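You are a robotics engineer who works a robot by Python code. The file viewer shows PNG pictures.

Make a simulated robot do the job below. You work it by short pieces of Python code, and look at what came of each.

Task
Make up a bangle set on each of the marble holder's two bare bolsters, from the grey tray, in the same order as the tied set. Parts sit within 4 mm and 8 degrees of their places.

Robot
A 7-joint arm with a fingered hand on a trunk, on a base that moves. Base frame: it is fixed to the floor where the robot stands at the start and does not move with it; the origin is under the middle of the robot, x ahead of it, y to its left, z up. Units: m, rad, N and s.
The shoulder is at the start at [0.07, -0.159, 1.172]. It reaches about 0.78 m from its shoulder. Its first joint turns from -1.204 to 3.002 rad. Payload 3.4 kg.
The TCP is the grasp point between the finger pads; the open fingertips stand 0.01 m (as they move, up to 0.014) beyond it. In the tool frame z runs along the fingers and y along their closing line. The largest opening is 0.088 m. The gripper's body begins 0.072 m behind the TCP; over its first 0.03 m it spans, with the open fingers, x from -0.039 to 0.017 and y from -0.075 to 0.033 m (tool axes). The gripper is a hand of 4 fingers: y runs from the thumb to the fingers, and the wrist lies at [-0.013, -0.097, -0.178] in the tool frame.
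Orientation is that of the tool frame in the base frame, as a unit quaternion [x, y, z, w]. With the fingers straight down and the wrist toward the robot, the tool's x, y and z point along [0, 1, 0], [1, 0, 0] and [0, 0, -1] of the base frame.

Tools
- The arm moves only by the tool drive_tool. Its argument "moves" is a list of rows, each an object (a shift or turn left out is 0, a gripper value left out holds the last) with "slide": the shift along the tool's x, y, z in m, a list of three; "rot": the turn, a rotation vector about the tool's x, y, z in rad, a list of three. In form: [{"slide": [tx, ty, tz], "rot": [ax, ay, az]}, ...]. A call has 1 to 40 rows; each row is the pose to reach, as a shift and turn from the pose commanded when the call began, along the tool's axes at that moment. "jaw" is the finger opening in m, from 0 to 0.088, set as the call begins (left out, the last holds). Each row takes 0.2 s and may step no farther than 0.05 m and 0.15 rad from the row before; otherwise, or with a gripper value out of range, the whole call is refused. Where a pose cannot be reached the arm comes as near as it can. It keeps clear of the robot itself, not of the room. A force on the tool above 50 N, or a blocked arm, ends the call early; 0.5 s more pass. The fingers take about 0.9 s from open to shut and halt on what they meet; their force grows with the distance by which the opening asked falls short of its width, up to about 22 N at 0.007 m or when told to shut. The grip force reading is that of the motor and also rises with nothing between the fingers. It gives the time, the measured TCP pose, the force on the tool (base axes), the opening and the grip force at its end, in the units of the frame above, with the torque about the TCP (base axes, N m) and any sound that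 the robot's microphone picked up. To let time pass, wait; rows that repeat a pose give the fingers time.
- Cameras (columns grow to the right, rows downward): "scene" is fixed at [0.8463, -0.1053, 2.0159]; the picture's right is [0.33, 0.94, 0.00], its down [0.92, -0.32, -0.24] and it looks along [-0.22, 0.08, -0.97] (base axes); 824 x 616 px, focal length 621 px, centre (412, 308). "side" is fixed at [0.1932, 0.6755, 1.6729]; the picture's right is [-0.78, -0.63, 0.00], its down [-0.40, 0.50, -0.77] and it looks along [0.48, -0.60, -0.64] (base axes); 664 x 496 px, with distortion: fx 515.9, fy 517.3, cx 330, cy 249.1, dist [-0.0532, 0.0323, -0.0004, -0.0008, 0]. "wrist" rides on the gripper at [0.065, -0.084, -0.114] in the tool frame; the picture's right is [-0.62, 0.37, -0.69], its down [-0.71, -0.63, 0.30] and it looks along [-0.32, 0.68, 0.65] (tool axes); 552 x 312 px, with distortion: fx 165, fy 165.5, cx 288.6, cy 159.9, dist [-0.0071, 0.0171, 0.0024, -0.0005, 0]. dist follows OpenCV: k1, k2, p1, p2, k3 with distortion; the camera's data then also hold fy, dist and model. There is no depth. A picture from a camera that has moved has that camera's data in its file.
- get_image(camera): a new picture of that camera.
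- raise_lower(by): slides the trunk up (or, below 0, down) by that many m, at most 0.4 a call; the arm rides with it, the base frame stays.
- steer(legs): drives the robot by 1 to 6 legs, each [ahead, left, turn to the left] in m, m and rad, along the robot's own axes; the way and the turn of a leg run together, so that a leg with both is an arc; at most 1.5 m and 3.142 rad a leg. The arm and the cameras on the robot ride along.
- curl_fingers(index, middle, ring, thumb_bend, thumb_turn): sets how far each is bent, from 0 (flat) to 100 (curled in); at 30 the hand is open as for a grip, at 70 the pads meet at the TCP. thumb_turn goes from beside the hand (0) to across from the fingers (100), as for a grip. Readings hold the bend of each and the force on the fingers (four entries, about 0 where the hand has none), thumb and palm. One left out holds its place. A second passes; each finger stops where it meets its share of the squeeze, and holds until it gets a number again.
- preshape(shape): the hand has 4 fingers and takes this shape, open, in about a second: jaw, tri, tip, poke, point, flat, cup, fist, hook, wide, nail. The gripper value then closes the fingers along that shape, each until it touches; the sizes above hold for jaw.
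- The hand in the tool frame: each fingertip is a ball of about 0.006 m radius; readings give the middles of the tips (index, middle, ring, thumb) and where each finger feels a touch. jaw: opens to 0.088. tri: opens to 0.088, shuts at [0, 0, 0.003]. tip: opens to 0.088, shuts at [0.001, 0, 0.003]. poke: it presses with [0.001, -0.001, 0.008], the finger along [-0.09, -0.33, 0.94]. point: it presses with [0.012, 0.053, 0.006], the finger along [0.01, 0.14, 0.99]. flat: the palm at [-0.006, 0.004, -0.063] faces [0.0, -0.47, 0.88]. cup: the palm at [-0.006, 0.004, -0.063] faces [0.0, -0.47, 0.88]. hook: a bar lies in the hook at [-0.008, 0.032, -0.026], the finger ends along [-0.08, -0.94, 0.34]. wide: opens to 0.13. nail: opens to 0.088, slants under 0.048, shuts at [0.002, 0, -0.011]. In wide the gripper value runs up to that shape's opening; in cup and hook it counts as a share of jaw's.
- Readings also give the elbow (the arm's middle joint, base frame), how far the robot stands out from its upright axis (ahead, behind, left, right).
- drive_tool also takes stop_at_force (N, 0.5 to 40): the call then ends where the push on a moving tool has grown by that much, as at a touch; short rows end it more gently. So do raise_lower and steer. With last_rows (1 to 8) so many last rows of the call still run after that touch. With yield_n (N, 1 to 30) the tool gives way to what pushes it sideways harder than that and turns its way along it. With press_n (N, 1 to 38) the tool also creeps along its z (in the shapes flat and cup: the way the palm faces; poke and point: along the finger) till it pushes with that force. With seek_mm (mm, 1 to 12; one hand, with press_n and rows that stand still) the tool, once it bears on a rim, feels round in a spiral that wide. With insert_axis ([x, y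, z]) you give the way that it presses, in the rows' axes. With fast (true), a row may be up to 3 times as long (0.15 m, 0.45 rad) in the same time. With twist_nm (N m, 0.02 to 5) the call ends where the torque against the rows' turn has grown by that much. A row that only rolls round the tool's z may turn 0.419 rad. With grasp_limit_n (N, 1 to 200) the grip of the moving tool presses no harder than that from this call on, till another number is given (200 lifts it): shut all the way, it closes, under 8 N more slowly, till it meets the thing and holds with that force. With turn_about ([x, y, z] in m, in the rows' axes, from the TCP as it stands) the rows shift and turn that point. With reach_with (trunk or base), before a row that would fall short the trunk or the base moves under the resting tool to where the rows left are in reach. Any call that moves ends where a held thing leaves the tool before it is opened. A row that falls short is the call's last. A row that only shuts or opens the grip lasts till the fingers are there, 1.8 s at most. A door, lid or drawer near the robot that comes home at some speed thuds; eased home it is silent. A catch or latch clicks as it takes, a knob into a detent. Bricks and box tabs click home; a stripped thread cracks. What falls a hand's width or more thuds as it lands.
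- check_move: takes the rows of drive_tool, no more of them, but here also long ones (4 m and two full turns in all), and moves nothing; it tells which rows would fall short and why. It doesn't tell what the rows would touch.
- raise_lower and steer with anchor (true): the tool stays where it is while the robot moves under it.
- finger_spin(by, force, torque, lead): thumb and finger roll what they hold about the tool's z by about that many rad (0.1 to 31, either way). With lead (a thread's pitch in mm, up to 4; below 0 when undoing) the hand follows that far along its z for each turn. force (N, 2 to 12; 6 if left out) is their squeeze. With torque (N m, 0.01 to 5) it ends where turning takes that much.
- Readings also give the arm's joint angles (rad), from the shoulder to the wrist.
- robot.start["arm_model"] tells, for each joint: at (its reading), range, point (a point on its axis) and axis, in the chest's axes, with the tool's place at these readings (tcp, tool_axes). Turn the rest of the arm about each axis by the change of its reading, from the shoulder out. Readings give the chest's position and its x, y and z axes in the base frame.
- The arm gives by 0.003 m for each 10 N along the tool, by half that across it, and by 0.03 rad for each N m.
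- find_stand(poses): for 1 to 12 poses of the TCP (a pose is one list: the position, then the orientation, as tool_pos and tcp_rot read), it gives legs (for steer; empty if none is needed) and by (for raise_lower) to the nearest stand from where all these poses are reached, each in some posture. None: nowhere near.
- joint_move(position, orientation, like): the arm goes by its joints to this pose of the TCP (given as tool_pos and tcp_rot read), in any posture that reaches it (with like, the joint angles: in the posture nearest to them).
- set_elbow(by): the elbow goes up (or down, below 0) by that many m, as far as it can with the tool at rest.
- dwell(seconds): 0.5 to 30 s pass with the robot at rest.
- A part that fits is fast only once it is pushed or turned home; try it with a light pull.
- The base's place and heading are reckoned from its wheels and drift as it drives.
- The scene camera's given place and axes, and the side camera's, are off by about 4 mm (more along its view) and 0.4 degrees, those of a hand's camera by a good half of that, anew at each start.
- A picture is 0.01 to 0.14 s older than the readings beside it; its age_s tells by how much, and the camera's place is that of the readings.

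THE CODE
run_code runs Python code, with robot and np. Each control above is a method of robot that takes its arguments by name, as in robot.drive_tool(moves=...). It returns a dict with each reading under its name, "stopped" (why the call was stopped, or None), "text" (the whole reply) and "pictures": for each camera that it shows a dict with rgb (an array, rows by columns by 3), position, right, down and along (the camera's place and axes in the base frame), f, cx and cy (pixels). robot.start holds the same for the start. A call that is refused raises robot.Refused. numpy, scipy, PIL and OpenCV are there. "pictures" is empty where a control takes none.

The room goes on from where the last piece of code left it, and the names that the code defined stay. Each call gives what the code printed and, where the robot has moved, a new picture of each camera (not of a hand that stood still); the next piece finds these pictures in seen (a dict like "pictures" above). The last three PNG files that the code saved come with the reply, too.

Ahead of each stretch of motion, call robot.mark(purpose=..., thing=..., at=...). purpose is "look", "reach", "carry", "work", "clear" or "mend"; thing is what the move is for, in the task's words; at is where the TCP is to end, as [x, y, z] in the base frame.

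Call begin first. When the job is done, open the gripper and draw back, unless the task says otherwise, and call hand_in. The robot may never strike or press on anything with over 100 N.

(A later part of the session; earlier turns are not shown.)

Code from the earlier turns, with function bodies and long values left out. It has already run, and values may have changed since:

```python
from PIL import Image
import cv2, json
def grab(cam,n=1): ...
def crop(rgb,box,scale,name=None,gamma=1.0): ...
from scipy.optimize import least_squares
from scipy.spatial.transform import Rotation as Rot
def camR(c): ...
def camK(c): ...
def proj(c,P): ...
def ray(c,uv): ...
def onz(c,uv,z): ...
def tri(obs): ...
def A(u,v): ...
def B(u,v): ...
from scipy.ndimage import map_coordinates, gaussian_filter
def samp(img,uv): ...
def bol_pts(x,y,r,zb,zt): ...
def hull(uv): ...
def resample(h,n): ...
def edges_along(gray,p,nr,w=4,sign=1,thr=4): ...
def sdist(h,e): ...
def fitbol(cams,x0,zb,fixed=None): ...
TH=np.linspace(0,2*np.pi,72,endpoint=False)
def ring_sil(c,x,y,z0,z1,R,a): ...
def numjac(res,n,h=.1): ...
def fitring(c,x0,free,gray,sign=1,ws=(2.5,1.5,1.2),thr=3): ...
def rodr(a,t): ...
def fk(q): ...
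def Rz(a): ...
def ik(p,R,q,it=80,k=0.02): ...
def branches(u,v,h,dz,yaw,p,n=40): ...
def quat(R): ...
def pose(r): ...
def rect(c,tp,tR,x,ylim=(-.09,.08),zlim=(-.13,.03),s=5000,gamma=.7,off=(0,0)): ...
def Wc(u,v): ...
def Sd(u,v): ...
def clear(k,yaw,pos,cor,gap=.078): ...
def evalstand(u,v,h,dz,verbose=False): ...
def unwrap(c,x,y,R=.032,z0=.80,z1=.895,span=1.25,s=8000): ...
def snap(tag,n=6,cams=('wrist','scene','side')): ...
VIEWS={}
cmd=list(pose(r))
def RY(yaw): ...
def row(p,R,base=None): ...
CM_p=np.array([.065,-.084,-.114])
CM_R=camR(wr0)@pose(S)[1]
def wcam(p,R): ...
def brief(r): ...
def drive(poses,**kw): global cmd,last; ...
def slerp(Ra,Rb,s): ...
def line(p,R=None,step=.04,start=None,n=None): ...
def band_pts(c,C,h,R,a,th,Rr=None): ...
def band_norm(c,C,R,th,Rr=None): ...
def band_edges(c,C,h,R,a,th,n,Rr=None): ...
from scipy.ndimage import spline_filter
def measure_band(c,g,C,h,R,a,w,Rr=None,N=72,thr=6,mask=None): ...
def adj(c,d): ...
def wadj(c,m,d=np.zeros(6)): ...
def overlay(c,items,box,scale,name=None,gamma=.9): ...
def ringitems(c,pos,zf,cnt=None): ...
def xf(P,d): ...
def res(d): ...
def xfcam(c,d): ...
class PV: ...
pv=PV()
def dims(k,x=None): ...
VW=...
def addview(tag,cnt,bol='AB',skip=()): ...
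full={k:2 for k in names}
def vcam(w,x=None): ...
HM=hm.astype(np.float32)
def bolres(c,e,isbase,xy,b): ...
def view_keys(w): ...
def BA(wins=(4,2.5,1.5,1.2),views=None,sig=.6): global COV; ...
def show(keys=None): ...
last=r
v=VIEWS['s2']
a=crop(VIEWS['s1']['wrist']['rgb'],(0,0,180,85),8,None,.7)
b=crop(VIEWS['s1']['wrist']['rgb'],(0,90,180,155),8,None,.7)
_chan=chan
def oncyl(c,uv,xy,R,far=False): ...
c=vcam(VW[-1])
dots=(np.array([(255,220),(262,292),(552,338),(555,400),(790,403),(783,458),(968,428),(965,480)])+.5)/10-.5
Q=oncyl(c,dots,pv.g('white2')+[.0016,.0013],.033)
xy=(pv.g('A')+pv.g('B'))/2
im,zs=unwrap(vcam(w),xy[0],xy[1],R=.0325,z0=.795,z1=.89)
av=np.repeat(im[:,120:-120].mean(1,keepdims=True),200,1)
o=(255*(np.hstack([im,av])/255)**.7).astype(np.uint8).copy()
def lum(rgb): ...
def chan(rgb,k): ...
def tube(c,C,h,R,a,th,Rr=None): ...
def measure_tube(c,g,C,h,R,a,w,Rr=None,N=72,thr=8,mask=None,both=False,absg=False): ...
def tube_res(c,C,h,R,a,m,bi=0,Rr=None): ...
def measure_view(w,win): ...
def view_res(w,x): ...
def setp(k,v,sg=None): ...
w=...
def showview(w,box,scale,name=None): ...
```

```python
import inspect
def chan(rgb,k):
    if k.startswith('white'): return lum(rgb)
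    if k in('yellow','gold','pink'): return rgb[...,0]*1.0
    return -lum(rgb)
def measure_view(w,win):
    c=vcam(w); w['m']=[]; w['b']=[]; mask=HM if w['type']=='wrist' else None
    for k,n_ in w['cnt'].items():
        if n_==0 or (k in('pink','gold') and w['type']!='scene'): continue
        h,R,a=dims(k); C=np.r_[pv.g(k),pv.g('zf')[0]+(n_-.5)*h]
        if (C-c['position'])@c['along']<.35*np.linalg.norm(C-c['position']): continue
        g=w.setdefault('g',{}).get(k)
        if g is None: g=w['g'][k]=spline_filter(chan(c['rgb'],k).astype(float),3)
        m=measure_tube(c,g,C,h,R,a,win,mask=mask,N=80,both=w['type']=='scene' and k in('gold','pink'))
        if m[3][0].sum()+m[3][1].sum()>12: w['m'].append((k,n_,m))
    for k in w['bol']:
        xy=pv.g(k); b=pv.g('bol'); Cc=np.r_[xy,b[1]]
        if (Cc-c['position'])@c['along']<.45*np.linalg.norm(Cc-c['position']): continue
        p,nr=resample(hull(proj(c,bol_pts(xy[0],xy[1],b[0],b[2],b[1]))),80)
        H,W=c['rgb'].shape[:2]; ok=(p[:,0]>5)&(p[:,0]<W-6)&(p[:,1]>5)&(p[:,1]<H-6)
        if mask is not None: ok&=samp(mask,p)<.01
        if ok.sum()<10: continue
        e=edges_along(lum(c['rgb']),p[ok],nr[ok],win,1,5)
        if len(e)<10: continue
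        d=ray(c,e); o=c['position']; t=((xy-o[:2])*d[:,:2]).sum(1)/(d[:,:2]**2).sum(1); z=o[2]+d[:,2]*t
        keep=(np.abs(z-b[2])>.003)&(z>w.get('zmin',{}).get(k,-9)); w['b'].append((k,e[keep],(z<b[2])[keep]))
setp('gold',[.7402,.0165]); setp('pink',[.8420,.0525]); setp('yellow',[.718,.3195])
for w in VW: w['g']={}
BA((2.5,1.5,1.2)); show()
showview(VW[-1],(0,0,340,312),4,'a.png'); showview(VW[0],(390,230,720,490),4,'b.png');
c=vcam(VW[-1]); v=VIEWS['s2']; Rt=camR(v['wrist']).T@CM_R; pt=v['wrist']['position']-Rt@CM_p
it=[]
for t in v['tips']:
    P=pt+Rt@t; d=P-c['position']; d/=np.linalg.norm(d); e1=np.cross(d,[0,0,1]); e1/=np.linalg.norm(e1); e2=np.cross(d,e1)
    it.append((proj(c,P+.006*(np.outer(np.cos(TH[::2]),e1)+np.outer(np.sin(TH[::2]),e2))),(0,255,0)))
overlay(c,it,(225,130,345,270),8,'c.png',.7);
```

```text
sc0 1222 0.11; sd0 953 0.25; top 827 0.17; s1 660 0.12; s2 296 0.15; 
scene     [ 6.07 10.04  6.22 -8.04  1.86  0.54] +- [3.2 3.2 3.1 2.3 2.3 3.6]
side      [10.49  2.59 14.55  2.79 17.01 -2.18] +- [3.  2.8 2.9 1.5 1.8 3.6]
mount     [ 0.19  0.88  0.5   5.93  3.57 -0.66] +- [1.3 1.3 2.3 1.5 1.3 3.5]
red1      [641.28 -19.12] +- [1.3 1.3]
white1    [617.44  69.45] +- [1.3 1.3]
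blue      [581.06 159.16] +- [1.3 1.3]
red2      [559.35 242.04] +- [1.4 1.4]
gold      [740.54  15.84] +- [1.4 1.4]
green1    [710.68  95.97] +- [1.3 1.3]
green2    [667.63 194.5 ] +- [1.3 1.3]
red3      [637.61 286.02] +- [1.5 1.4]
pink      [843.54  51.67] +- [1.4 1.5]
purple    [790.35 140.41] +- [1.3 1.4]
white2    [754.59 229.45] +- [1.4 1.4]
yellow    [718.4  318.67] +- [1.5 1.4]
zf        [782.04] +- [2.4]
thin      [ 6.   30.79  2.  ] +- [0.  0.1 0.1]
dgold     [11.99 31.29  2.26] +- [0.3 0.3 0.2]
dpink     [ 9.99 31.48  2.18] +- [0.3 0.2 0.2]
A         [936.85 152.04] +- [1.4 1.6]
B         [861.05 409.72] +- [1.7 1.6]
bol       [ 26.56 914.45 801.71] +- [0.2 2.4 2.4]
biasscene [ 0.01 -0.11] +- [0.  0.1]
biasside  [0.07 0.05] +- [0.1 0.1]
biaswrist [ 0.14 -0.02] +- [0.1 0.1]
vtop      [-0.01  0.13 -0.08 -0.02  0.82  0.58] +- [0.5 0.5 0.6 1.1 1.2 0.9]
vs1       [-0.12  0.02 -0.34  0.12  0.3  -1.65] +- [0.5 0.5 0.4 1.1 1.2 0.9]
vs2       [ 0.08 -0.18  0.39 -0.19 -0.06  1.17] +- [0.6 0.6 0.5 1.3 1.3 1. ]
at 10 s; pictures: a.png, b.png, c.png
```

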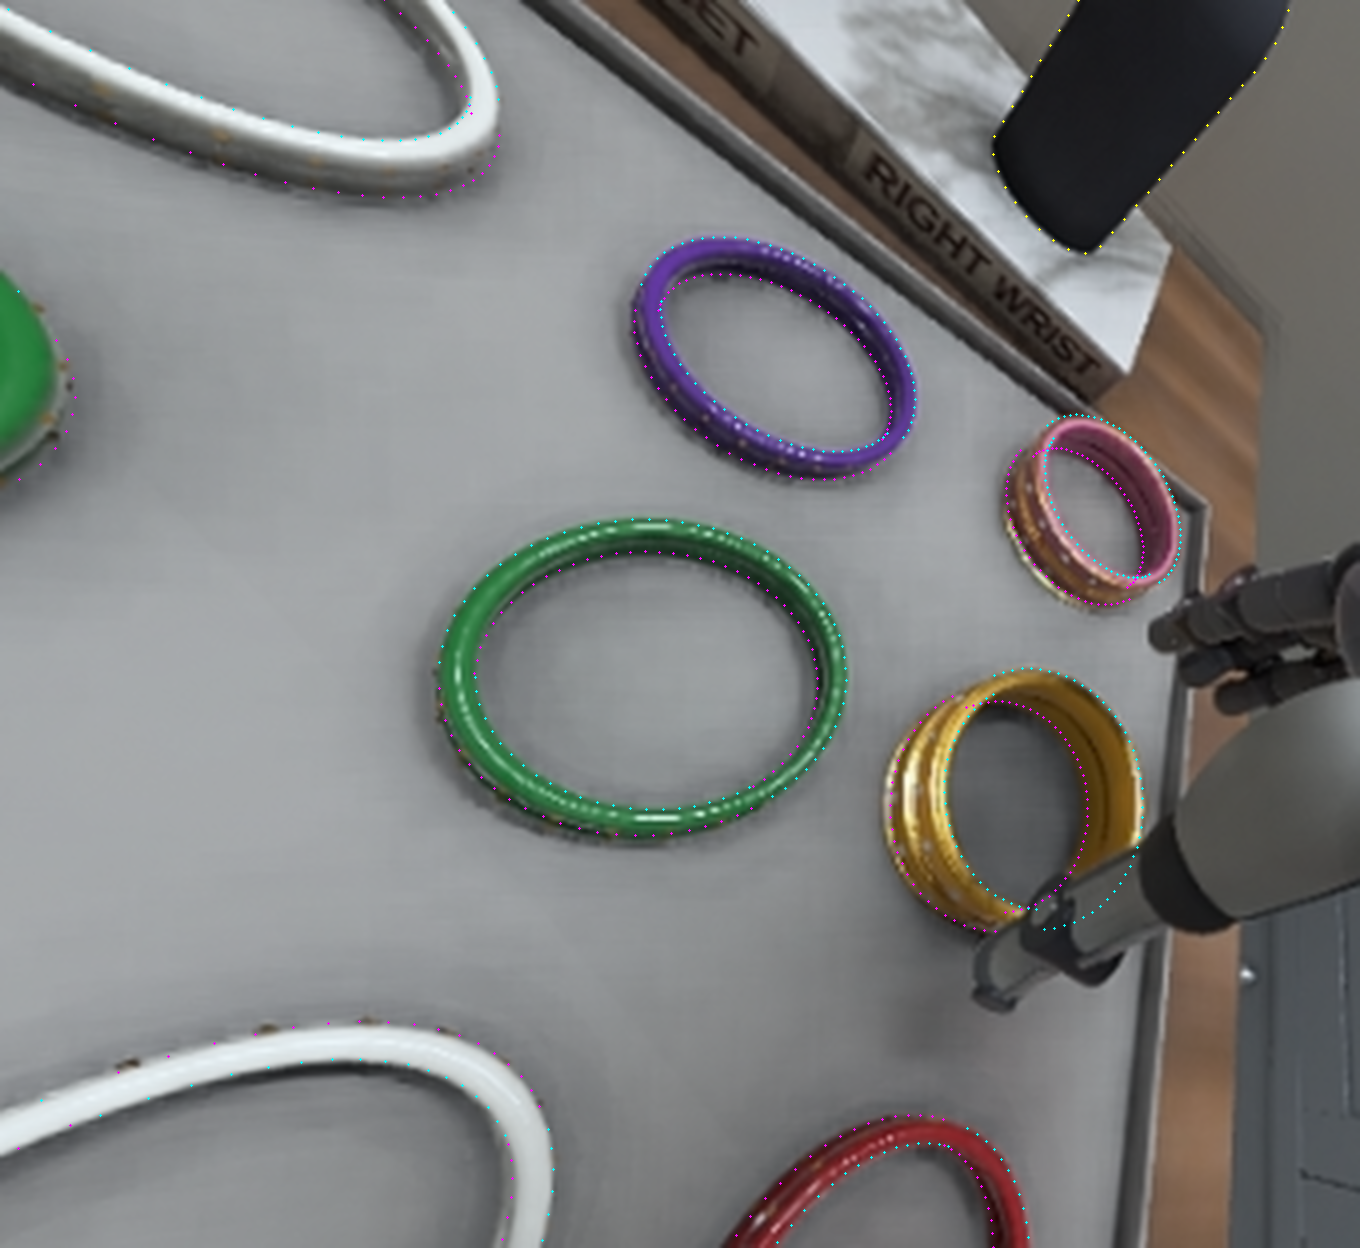

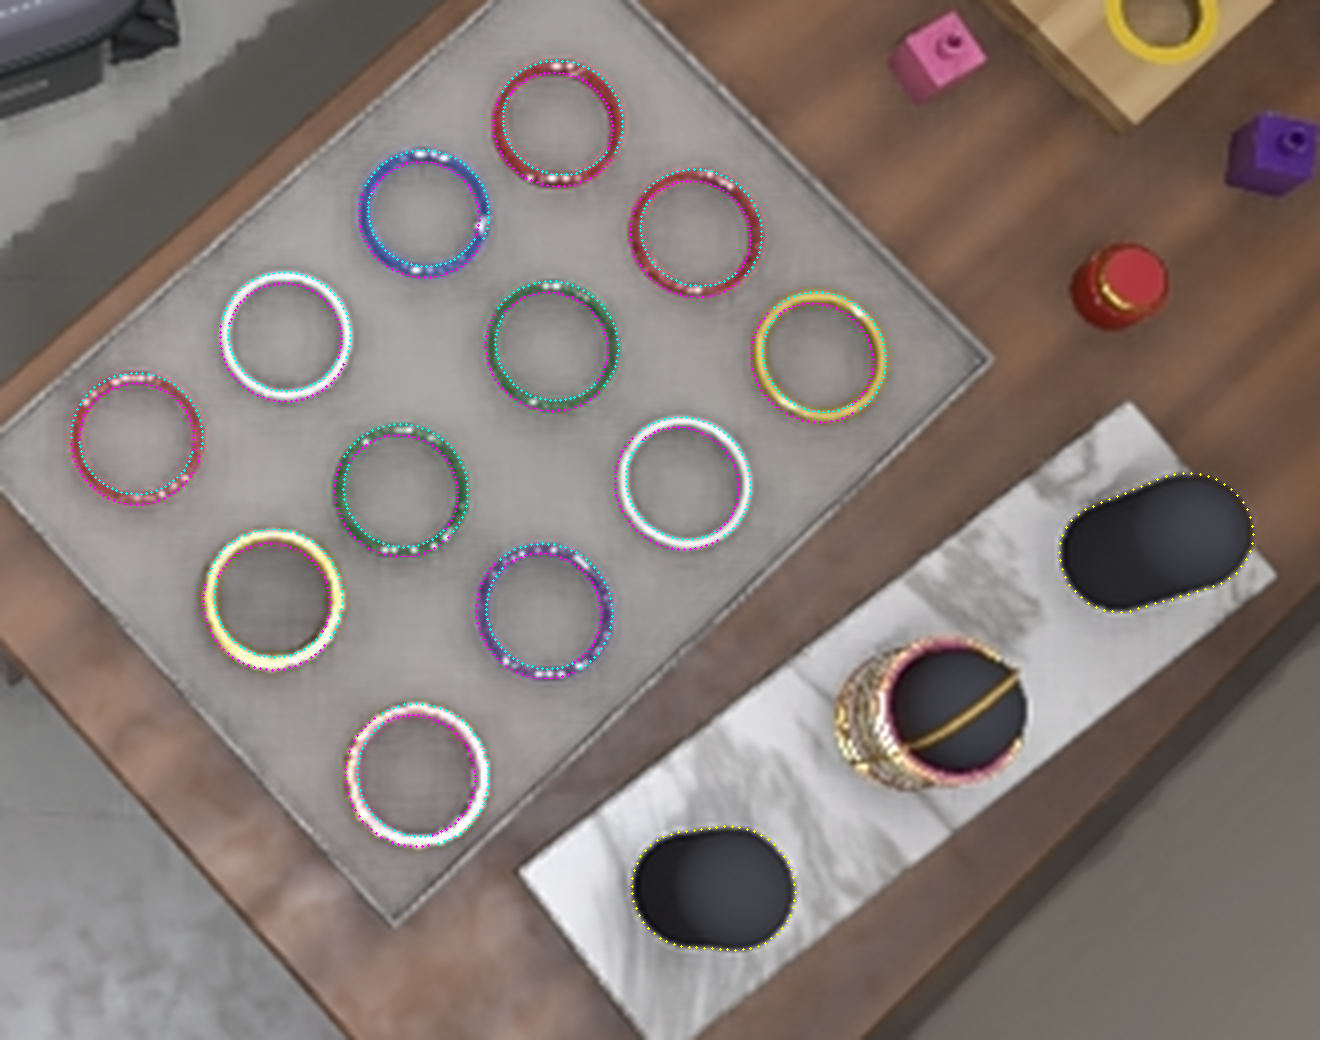

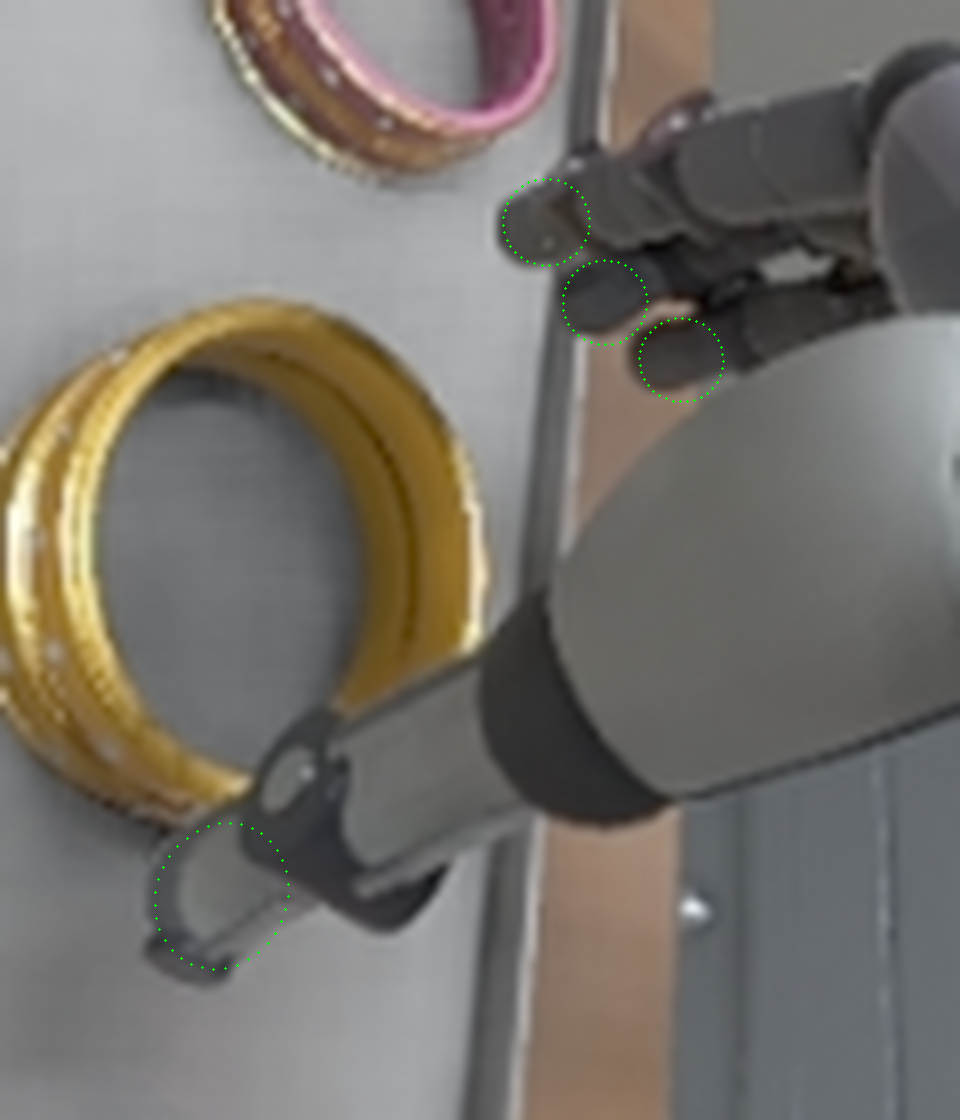

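```python
CM_p=np.array([.0648,-.0837,-.1138])
def campose(c):
    Rt=camR(c).T@CM_R; return c['position']-Rt@CM_p,Rt
def cerr(r=None,c=None):
    c=c or r['pictures']['wrist']; p,R=campose(c)
    return np.round((p-cmd[0])*1000,1),np.round(Rot.from_matrix(R@cmd[1].T).as_rotvec()*1000,1)
print('now',cerr(c=VIEWS['s2']['wrist']))
TILT=Rot.from_rotvec([0,np.radians(4),0]).as_matrix()
def RG(yaw): return RY(yaw)@TILT
CT=np.array([-.003,-.0003,.003])
OFF=np.array([0,0,.0015])   # the arm stands this much above what is commanded
C=np.array([.7400,.0163,.8015]); R=RG(-.40); p=C-R@CT-OFF
robot.mark(purpose='reach',thing='upper gold bangle',at=[float(a) for a in p])
r=drive(line(p,R,n=4)); print(cerr(r))
v=snap('g1')
crop(v['wrist']['rgb'],(190,120,340,280),7,'a.png',.8)
r=drive([tuple(cmd)],jaw=.058,grasp_limit_n=4); print(cerr(r)); print(r['text'])
v=snap('g2')
crop(v['wrist']['rgb'],(190,120,340,280),7,'b.png',.8);
```

```text
now (array([-0.4,  0.9,  1.8]), array([5.6, 5.2, 0.9]))
t 11.3 stop None pos [0.7408 0.0193 0.8048] err [0.5 0.2 1.6] rot [ 0.002 -0.001  0.001] F [0.3, 0.2, 0.3] gap 0.0815 ff [0.1, 0.1, 0.0, 0.0, 0.0, 0.0] trunk 0.045
   extra {"joints allow a turn about the tool's z of": [1.047, -0.524]}
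Traceback (most recent call last):
  File "code26", line 15, in <module>
    r=drive(line(p,R,n=4)); print(cerr(r))
                                  ~~~~^^^
  File "code26", line 6, in cerr
    c=c or r['pictures']['wrist']; p,R=campose(c)
           ~~~~~~~~~~~~~^^^^^^^^^
KeyError: 'wrist'
at 11 s; pictures: scene, wrist, side
```

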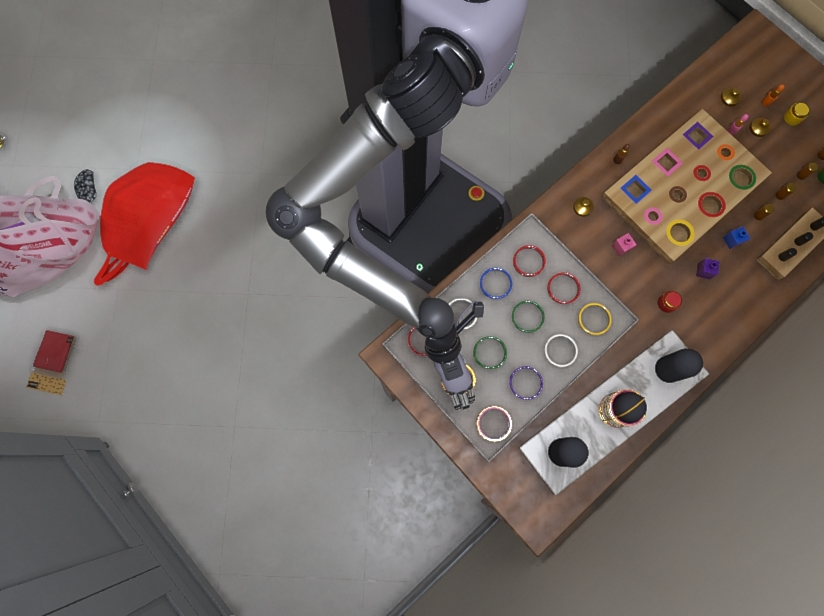

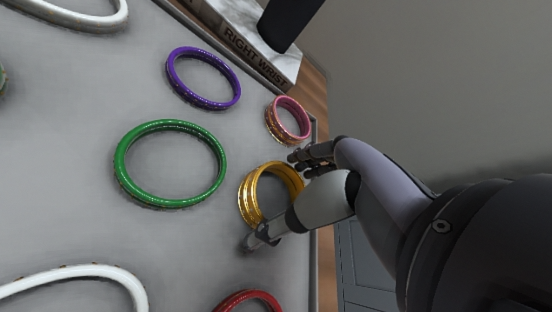

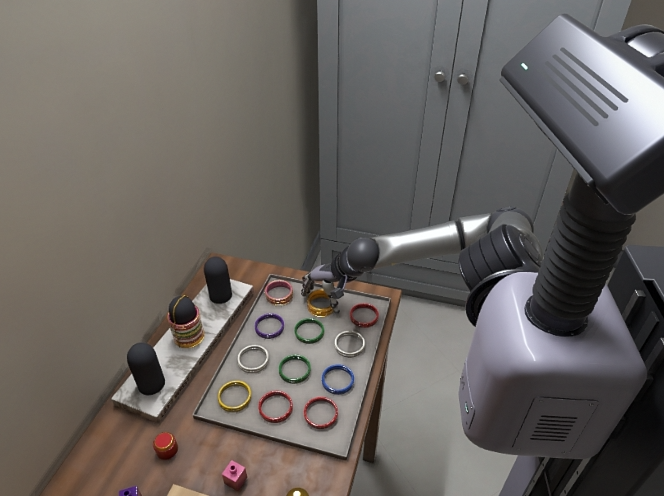

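```python
v=snap('g1'); print(cerr(c=v['wrist']))
crop(v['wrist']['rgb'],(190,120,340,280),7,'a.png',.8)
r=drive([tuple(cmd)],jaw=.058,grasp_limit_n=4); print(r['text'])
v=snap('g2'); print(cerr(c=v['wrist']))
crop(v['wrist']['rgb'],(190,120,340,280),7,'b.png',.8);
```

```text
(array([ 0.3, -1.3,  2.4]), array([-0.3,  1.6,  1.7]))
t 12.6 stop None pos [0.7407 0.0192 0.8043] err [0.4 0.1 1.1] rot [ 0.002 -0.001  0.001] F [0.3, -0.3, 0.3] gap 0.0661 ff [1.2, 0.5, 0.5, 0.0, 2.0, 0.1] trunk 0.045
   extra {'mean force': [0.15, -0.11, -0.06], 'touch': [[0.0032, 0.0306, 0.0042], [-0.0093, 0.031, 0.0029], [-0.0202, 0.0282, 0.0009], [-0.0005, -0.0349, 0.0014]], "joints allow a turn about the tool's z of": [1.047, -0.524]}
time_s: 12.6
tool_pos: [0.7407, 0.0192, 0.8043]
tcp_rot: [0.708, 0.706, 0.026, -0.025]
contact_force: [0.3, -0.3, 0.3]
mean force: [0.15, -0.11, -0.06]
torque: [-0.02, -0.01, -0.01]
finger_gap: 0.0661
finger_force: 4.1
shape: jaw
bend: [43.0, 43.0, 47.0, 38.0, 99.0]
finger forces: [1.2, 0.5, 0.5, 0.0, 2.0, 0.1]
fingertips: [[0.005, 0.0344, 0.0036], [-0.0091, 0.0367, 0.0041], [-0.0231, 0.0316, 0.0018], [-0.0007, -0.0404, 0.0029]]
touch: [[0.0032, 0.0306, 0.0042], [-0.0093, 0.031, 0.0029], [-0.0202, 0.0282, 0.0009], [-0.0005, -0.0349, 0.0014]]
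joint angles: [2.33, 2.136, 0.463, 1.976, 0.564, 0.859, -2.189]
elbow: [0.4102, -0.1695, 1.0578]
joints allow a turn about the tool's z of: [1.047, -0.524]
trunk travel left (down, up): [-0.795, 0.045]
robot x, y, heading: [0.2041, 0.1721, 0.586]
stands out: [0.412, 0.244, 0.257, 0.486]
chest position: [0.1997, 0.171, 1.1725]
chest axes: [[0.8327, 0.5537, 0.0003], [-0.5537, 0.8327, 0.0018], [0.0008, -0.0017, 1.0]]
(array([ 0.2, -1.3,  2. ]), array([0. , 1.6, 1.9]))
at 13 s; pictures: scene, wrist, side, a.png, b.png
```

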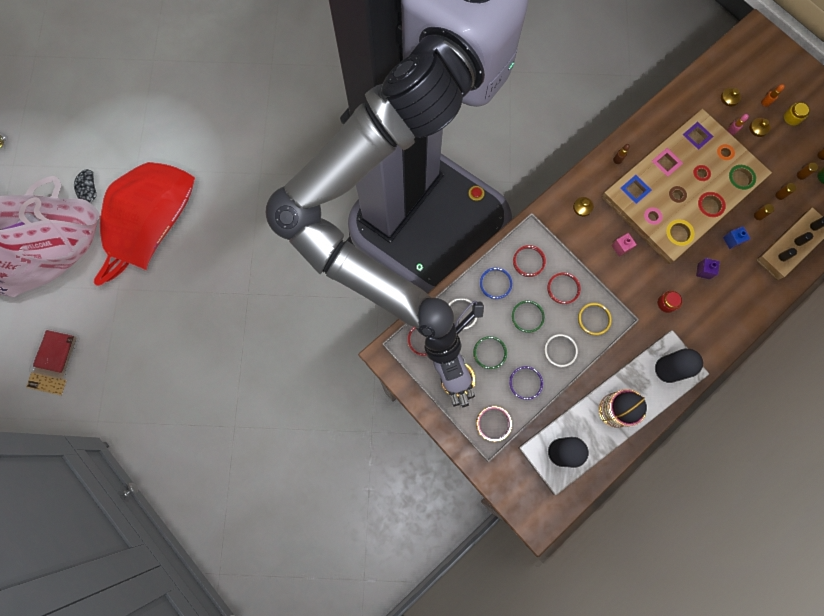

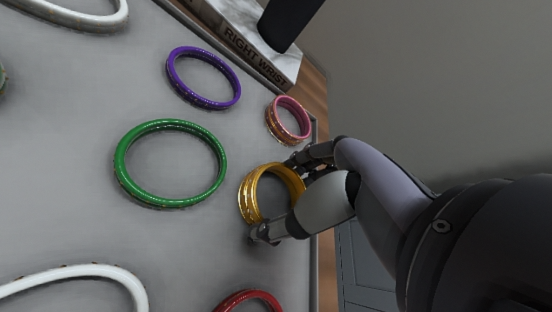

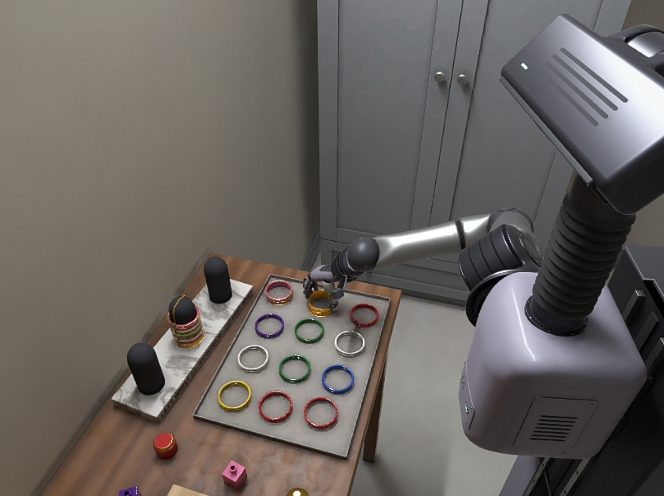

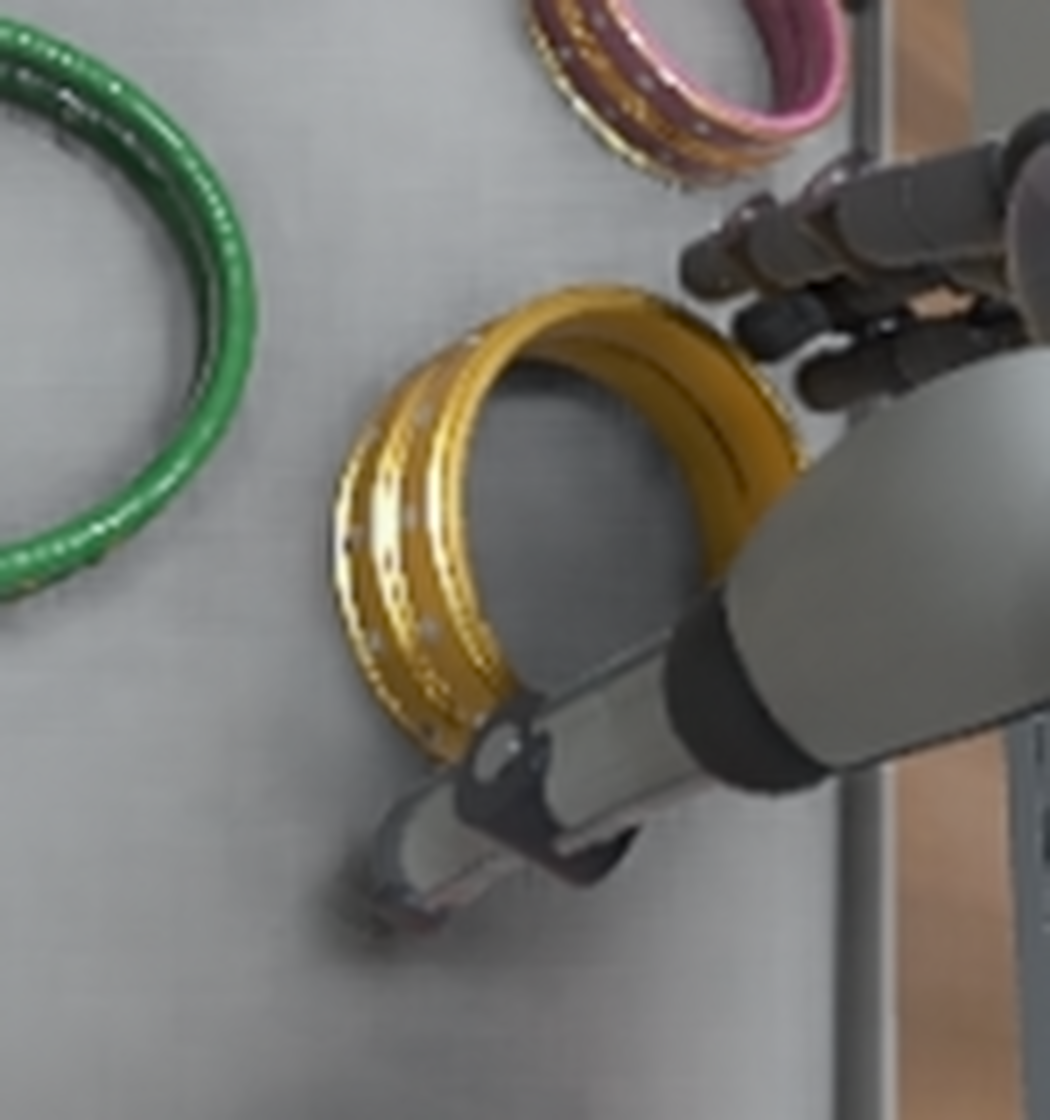

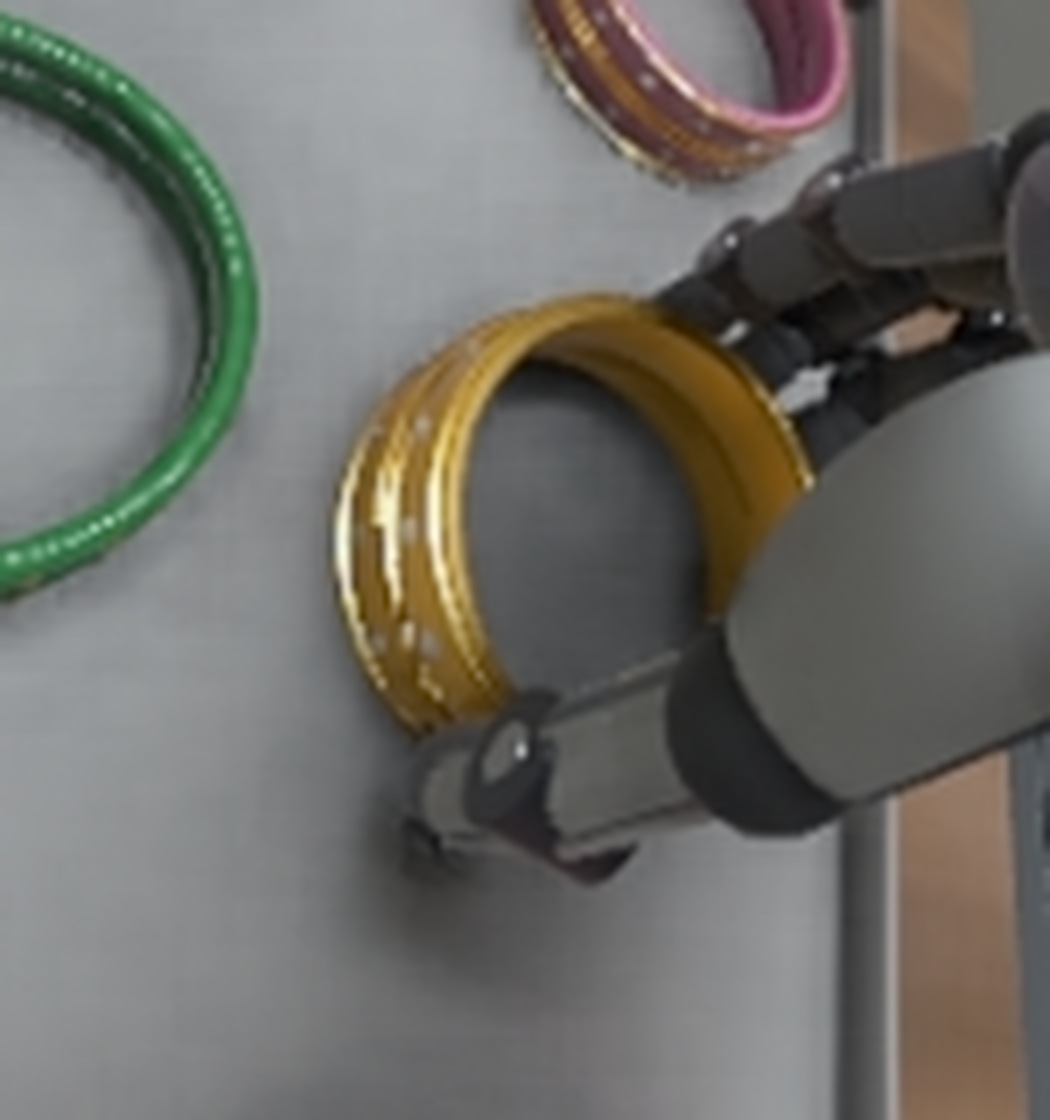

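```python
from scipy.special import comb
def bez(P,R1,step=.042,rs=(0.15,0.85),start=None,ease=(1,1)):
    """flowing path through Bezier control points, eased at both ends"""
    a=start or cmd; P=np.array([a[0]]+list(P),float); m=len(P)-1; t=np.linspace(0,1,400)
    X=sum(comb(m,i)*((1-t)**(m-i)*t**i)[:,None]*P[i] for i in range(m+1)); L=np.r_[0,np.cumsum(np.linalg.norm(np.diff(X,axis=0),axis=1))]
    n=3
    while True:
        w=np.ones(n)
        for j,f in enumerate((.2,.5,.8)):
            if ease[0] and j<n: w[j]=min(w[j],f)
            if ease[1] and j<n: w[n-1-j]=min(w[n-1-j],f)
        if L[-1]/w.sum()*w.max()<=step: break
        n+=1
    s=np.cumsum(w)/w.sum(); out=[]
    for f in s:
        u=np.clip((f-rs[0])/(rs[1]-rs[0]),0,1); u=u*u*(3-2*u)
        out.append((np.array([np.interp(f*L[-1],L,X[:,i]) for i in range(3)]),slerp(a[1],R1,u)))
    return out
def bolclear(path,skip_end=None):
    """least room between the hand's lowest parts and the three bolsters"""
    A_,B_=pv.g('A'),pv.g('B'); zt=pv.g('bol')[1]; m=1
    for p,R in path:
        for t in [(0,0,.004),(.033,0,.004),(-.036,0,.004),(0,-.046,.003),(0,.046,.003),(-.023,.046,.002),(.024,.024,.004),(.024,-.024,.004),(-.027,-.024,.004),(-.01,.055,-.02)]:
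            q=p+R@np.array(t)
            for b,rr in((A_,.0265),(B_,.0265),((A_+B_)/2,.034)):
                m=min(m,np.linalg.norm(q-np.r_[b,min(q[2],zt-.0265)])-rr-.007)
    return round(m,4)
def held_from_touch(r,Ro=.0332):
    T=np.array([t for t in r['touch'] if t is not None and len(t)==3],float)
    o=least_squares(lambda c:np.r_[np.linalg.norm(T[:,:2]-c[:2],axis=1)-c[2],(c[2]-Ro)*.3],[-.003,0,Ro]); return o.x,T[:,2].mean()
print(held_from_touch(last))
YP=-.5
ct=np.array([-.003,-.002,.004])
R=RG(YP); hov=np.r_[pv.g('A'),.932]-R@ct-OFF
path=bez([cmd[0]+[0,0,.15],hov+[-.04,-.03,.05],hov],R); print(len(path),bolclear(path)); print(np.array([p for p,_ in path]))
robot.mark(purpose='carry',thing='gold bangle to the right-wrist bolster',at=[float(a) for a in np.r_[hov[:2],.878]])
r=drive(path)
v=snap('h1'); print(cerr(c=v['wrist']),held_from_touch(r))
crop(v['wrist']['rgb'],(170,120,350,300),6,'a.png',.7);
crop(v['side']['rgb'],(175,210,285,320),9,'b.png',.7);
crop(v['scene']['rgb'],(520,400,620,500),9,'c.png',.7);
```

```text
(array([-0.0053, -0.0019,  0.0334]), np.float64(0.00235))
11 0.0094
[[0.7405 0.0192 0.8115]
 [0.7424 0.0205 0.832 ]
 [0.7504 0.0258 0.8637]
 [0.7688 0.0381 0.8985]
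 [0.7947 0.0554 0.9256]
 [0.8253 0.076  0.9442]
 [0.8585 0.0984 0.9546]
 [0.8926 0.1217 0.9562]
 [0.9191 0.1401 0.9495]
 [0.934  0.1508 0.9401]
 [0.9391 0.1545 0.9347]]
t 16.2 stop None pos [0.9386 0.1539 0.9352] err [-0.5 -0.6  0.5] rot [ 0.002 -0.001  0.002] F [-0.2, 0.0, -1.2] gap 0.0659 ff [1.3, 0.7, 0.5, 0.0, 2.3, 0.0] trunk 0.045
   extra {'touch': [[0.0029, 0.0323, 0.0039], [-0.0092, 0.0307, 0.0026], [-0.0201, 0.027, 0.0014], [-0.0008, -0.0338, 0.0014]], "joints allow a turn about the tool's z of": [1.047, -0.524]}
(array([-0.2, -1. ,  1.1]), array([1.5, 2.2, 4.1])) (array([-0.0015, -0.0008,  0.0331]), np.float64(0.002325))
at 16 s; pictures: scene, wrist, side, a.png, b.png, c.png
```

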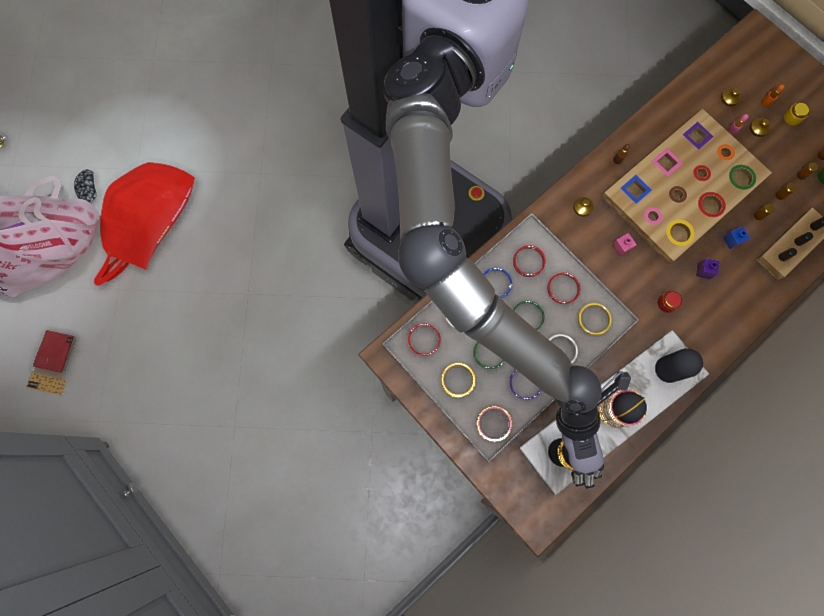

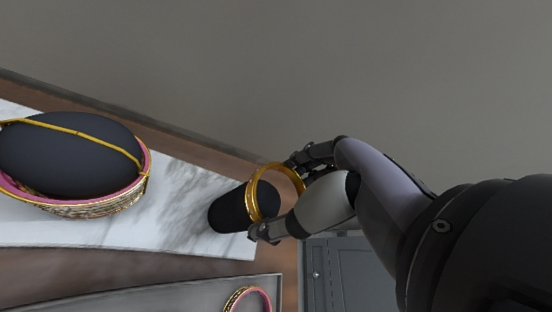

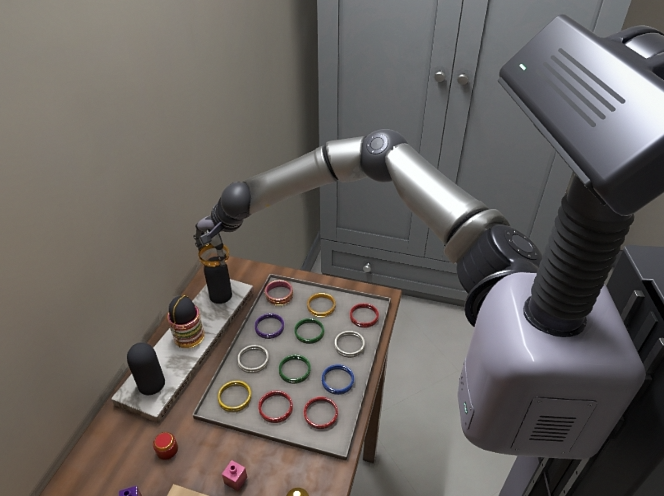

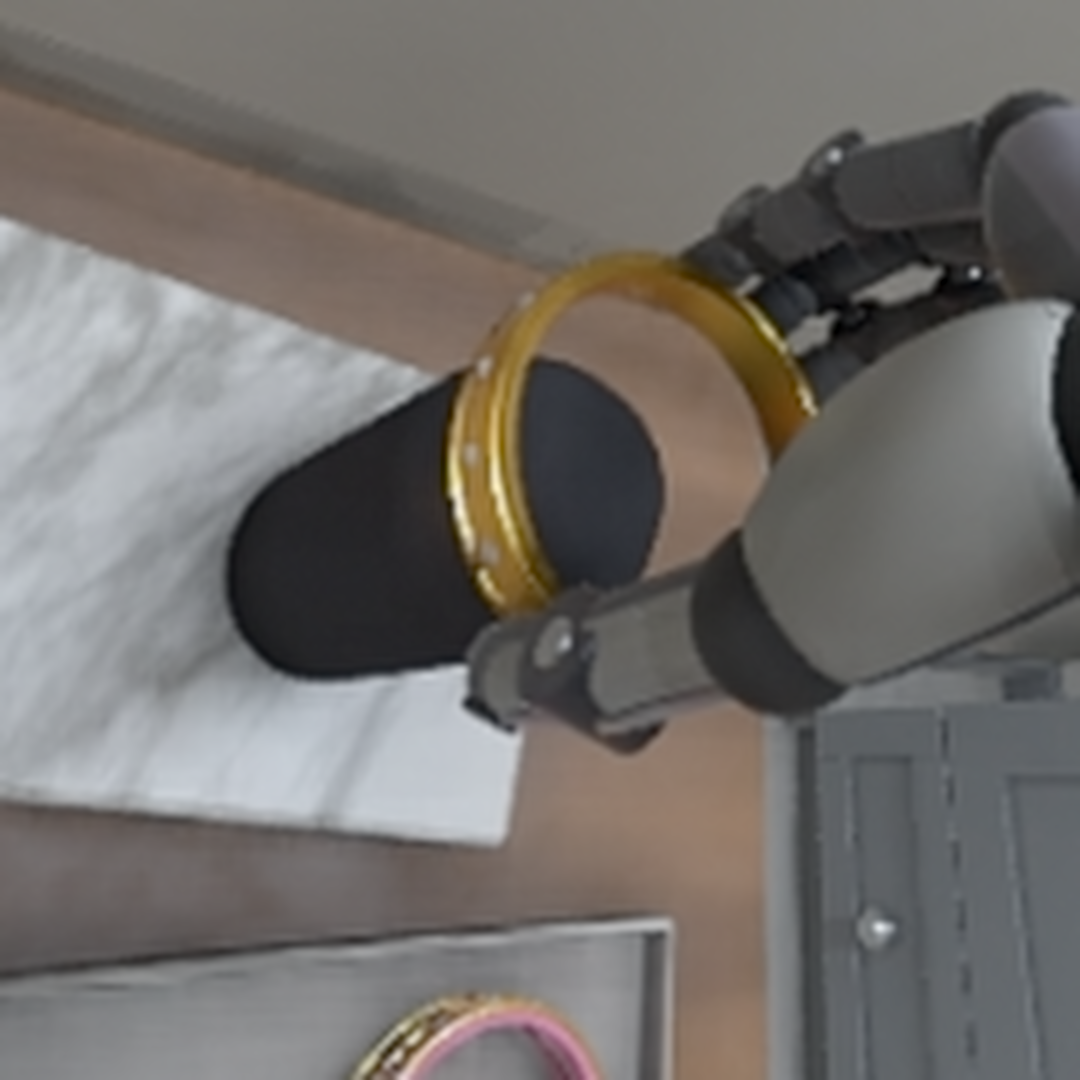

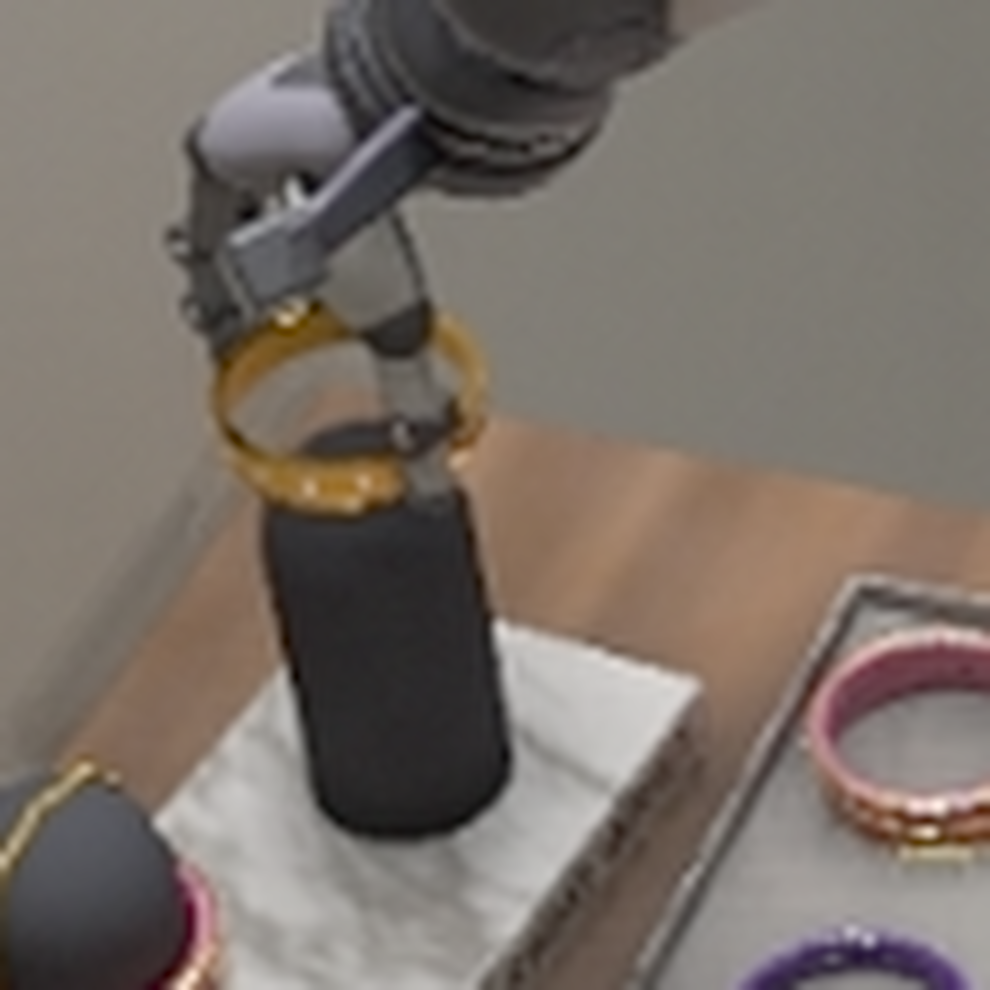

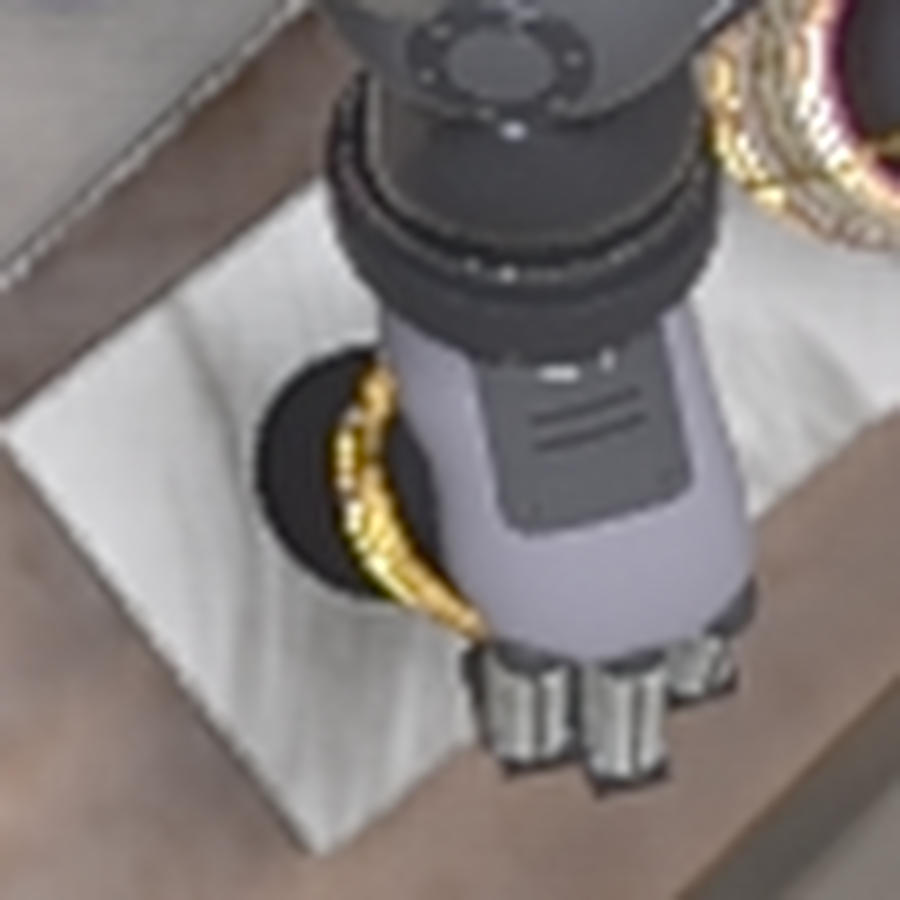

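```python
def meanpose(v,c_=None):
    ps=[(v['tp'],v['tR']),campose(v['wrist'])]
    if c_ is not None: ps.append((c_[0]+OFF,c_[1]))
    return np.mean([p for p,_ in ps],0),Rot.from_matrix([R for _,R in ps]).mean().as_matrix()
def viewcam(v):
    c=wcam(*v['pose']); c['rgb']=v['wrist']['rgb']; return c
for t in VIEWS: VIEWS[t]['pose']=meanpose(VIEWS[t],cmd if t=='h1' else None)
for w in VW:
    if w['type']=='wrist': w['c']=viewcam(VIEWS[w['tag']])
def addview(tag,cnt,bol='AB',skip=(),zmin={}):
    pv.add('v'+tag,np.zeros(6),np.r_[[.0006]*3,[.0015]*3])
    VW.append(dict(tag=tag,type='wrist',c=viewcam(VIEWS[tag]),cnt={k:n for k,n in cnt.items() if k not in skip},bol=bol,zmin=zmin))
addview('g1',full); addview('h1',{},bol='A')
BA((2.5,1.5,1.2)); show(['mount','zf','gold','A','B','bol']+[k for k in pv.idx if k[0]=='v'])
def toolcam(rgb):
    c=wadj(wcam(np.zeros(3),np.eye(3)),pv.g('mount')); c['rgb']=rgb; return c
hm=np.zeros((312,552),np.uint8)
cv2.fillPoly(hm,[np.array([(303,187),(345,165),(552,165),(552,312),(385,312),(350,235),(270,250),(244,238),(246,222),(264,215),(290,205)])],1); HM2=hm.astype(np.float32)
def measure_rgb(c,G,C,h,R,a,w,Rr,mask,N=90,thr=6):
    th=np.linspace(0,2*np.pi,N,endpoint=False); n=band_norm(c,C,R,th,Rr); uvs,nz=tube(c,C,h,R,a,th,Rr); s=np.arange(-w,w+.01,.1); M=[];OK=[]
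    for p in uvs:
        uv=p[:,None,:]+s[None,:,None]*n[:,None,:]
        gr=np.sqrt(sum(np.gradient(map_coordinates(g,[uv[...,1],uv[...,0]],order=3,mode='nearest',prefilter=False),s,axis=1)**2 for g in G))
        i=gr.argmax(1); M.append(np.sum(p*n,1)+s[i]); OK.append((gr.max(1)>thr)&(i>0)&(i<len(s)-1)&(samp(mask,uv).max(1)<.01))
    return th,n,M,OK
def fitheld(rgb,k,c0,sg=(.0015,.0015,.0015,.03,.03),wins=(2.5,2,1.5,1.2)):
    c=toolcam(rgb); h,R,a=dims(k); G=[spline_filter(rgb[...,i].astype(float),3) for i in range(3)]
    x0=np.r_[c0,0,0]; x=x0.copy(); RR=lambda x: Rot.from_rotvec([x[3],x[4],0]).as_matrix()@TILT.T
    for w in wins:
        m=measure_rgb(c,G,x[:3],h,R,a,w,RR(x),HM2)
        for it in range(3):
            f=lambda x: tube_res(c,x[:3],h,R,a,m,.1,RR(x)); r0=f(x)
            J=np.array([(f(x+np.eye(5)[i]*1e-5)-r0)/1e-5 for i in range(5)]).T; W=1/(1+(r0/(.35*w))**2)/.6**2
            Hs=J.T@(J*W[:,None])+np.diag(1/np.array(sg)**2); x=x-np.linalg.solve(Hs,J.T@(W*r0)+(x-x0)/np.array(sg)**2)
    uv,_=tube(c,x[:3],h,R,a,TH,RR(x))
    return x,np.sqrt(np.diag(np.linalg.inv(Hs))),np.median(np.abs(r0)),len(r0),[(uv[0],(0,255,255)),(uv[1],(255,0,255))]
x,sd,e,n,it=fitheld(VIEWS['h1']['wrist']['rgb'],'gold',ct); print(x*1000,sd*1000,e,n)
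w=VW[-1]; c=vcam(w); xy=pv.g('A'); b=pv.g('bol')
it.append((resample(hull(proj(c,bol_pts(xy[0],xy[1],b[0],b[2],b[1]))),80)[0],(255,255,0)))
overlay(c,it,(190,130,340,260),8,'a.png',.7)
def truepose(w):
    p,R=VIEWS[w['tag']]['pose']; d=pv.g('v'+w['tag']); dR=Rot.from_rotvec(d[3:]).as_matrix(); cp=p+R@CM_p
    return cp+d[:3]-dR@R@CM_p,dR@R
p,R=truepose(w); print('ring',p+R@x[:3],'bolster',xy,'tool-cmd',(p-cmd[0])*1000)
```

```text
sc0 1220 0.12; sd0 951 0.26; top 822 0.17; s1 661 0.12; s2 296 0.12; g1 256 0.12; h1 55 0.09; 
mount     [-0.32 -0.34  0.58  6.98  2.72  0.38] +- [1.1 1.1 2.2 1.3 1.2 2.6]
zf        [781.31] +- [2.3]
gold      [739.74  14.8 ] +- [1.1 1.1]
A         [936.39 151.09] +- [1.1 1.1]
B         [860.55 409.2 ] +- [1.5 1.3]
bol       [ 26.7  914.14 801.25] +- [0.2 2.3 2.3]
vtop      [-0.02  0.04  0.15 -0.13  0.7   0.09] +- [0.5 0.5 0.5 1.1 1.1 0.9]
vs1       [-0.03 -0.02 -0.71 -0.43  0.06 -1.29] +- [0.5 0.5 0.3 1.1 1.1 0.8]
vs2       [ 0.39 -0.13  0.61 -0.21 -0.05  1.31] +- [0.4 0.4 0.4 1.2 1.2 0.9]
vg1       [-0.25  0.07  0.25  0.62 -0.24 -0.11] +- [0.4 0.4 0.4 1.2 1.2 0.9]
vh1       [-0.14  0.02 -0.33  0.06  0.33 -0.05] +- [0.5 0.5 0.5 1.4 1.4 1.5]
[-4.5738 -3.8797  3.7797 31.7681  8.8392] [ 0.3463  0.7298  0.9874 11.2268 13.8168] 0.146002602596263 87
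ring [0.9344 0.1501 0.9313] bolster [0.9364 0.1511] tool-cmd [-0.4315 -0.5183  0.6702]
at 16 s; pictures: a.png
```

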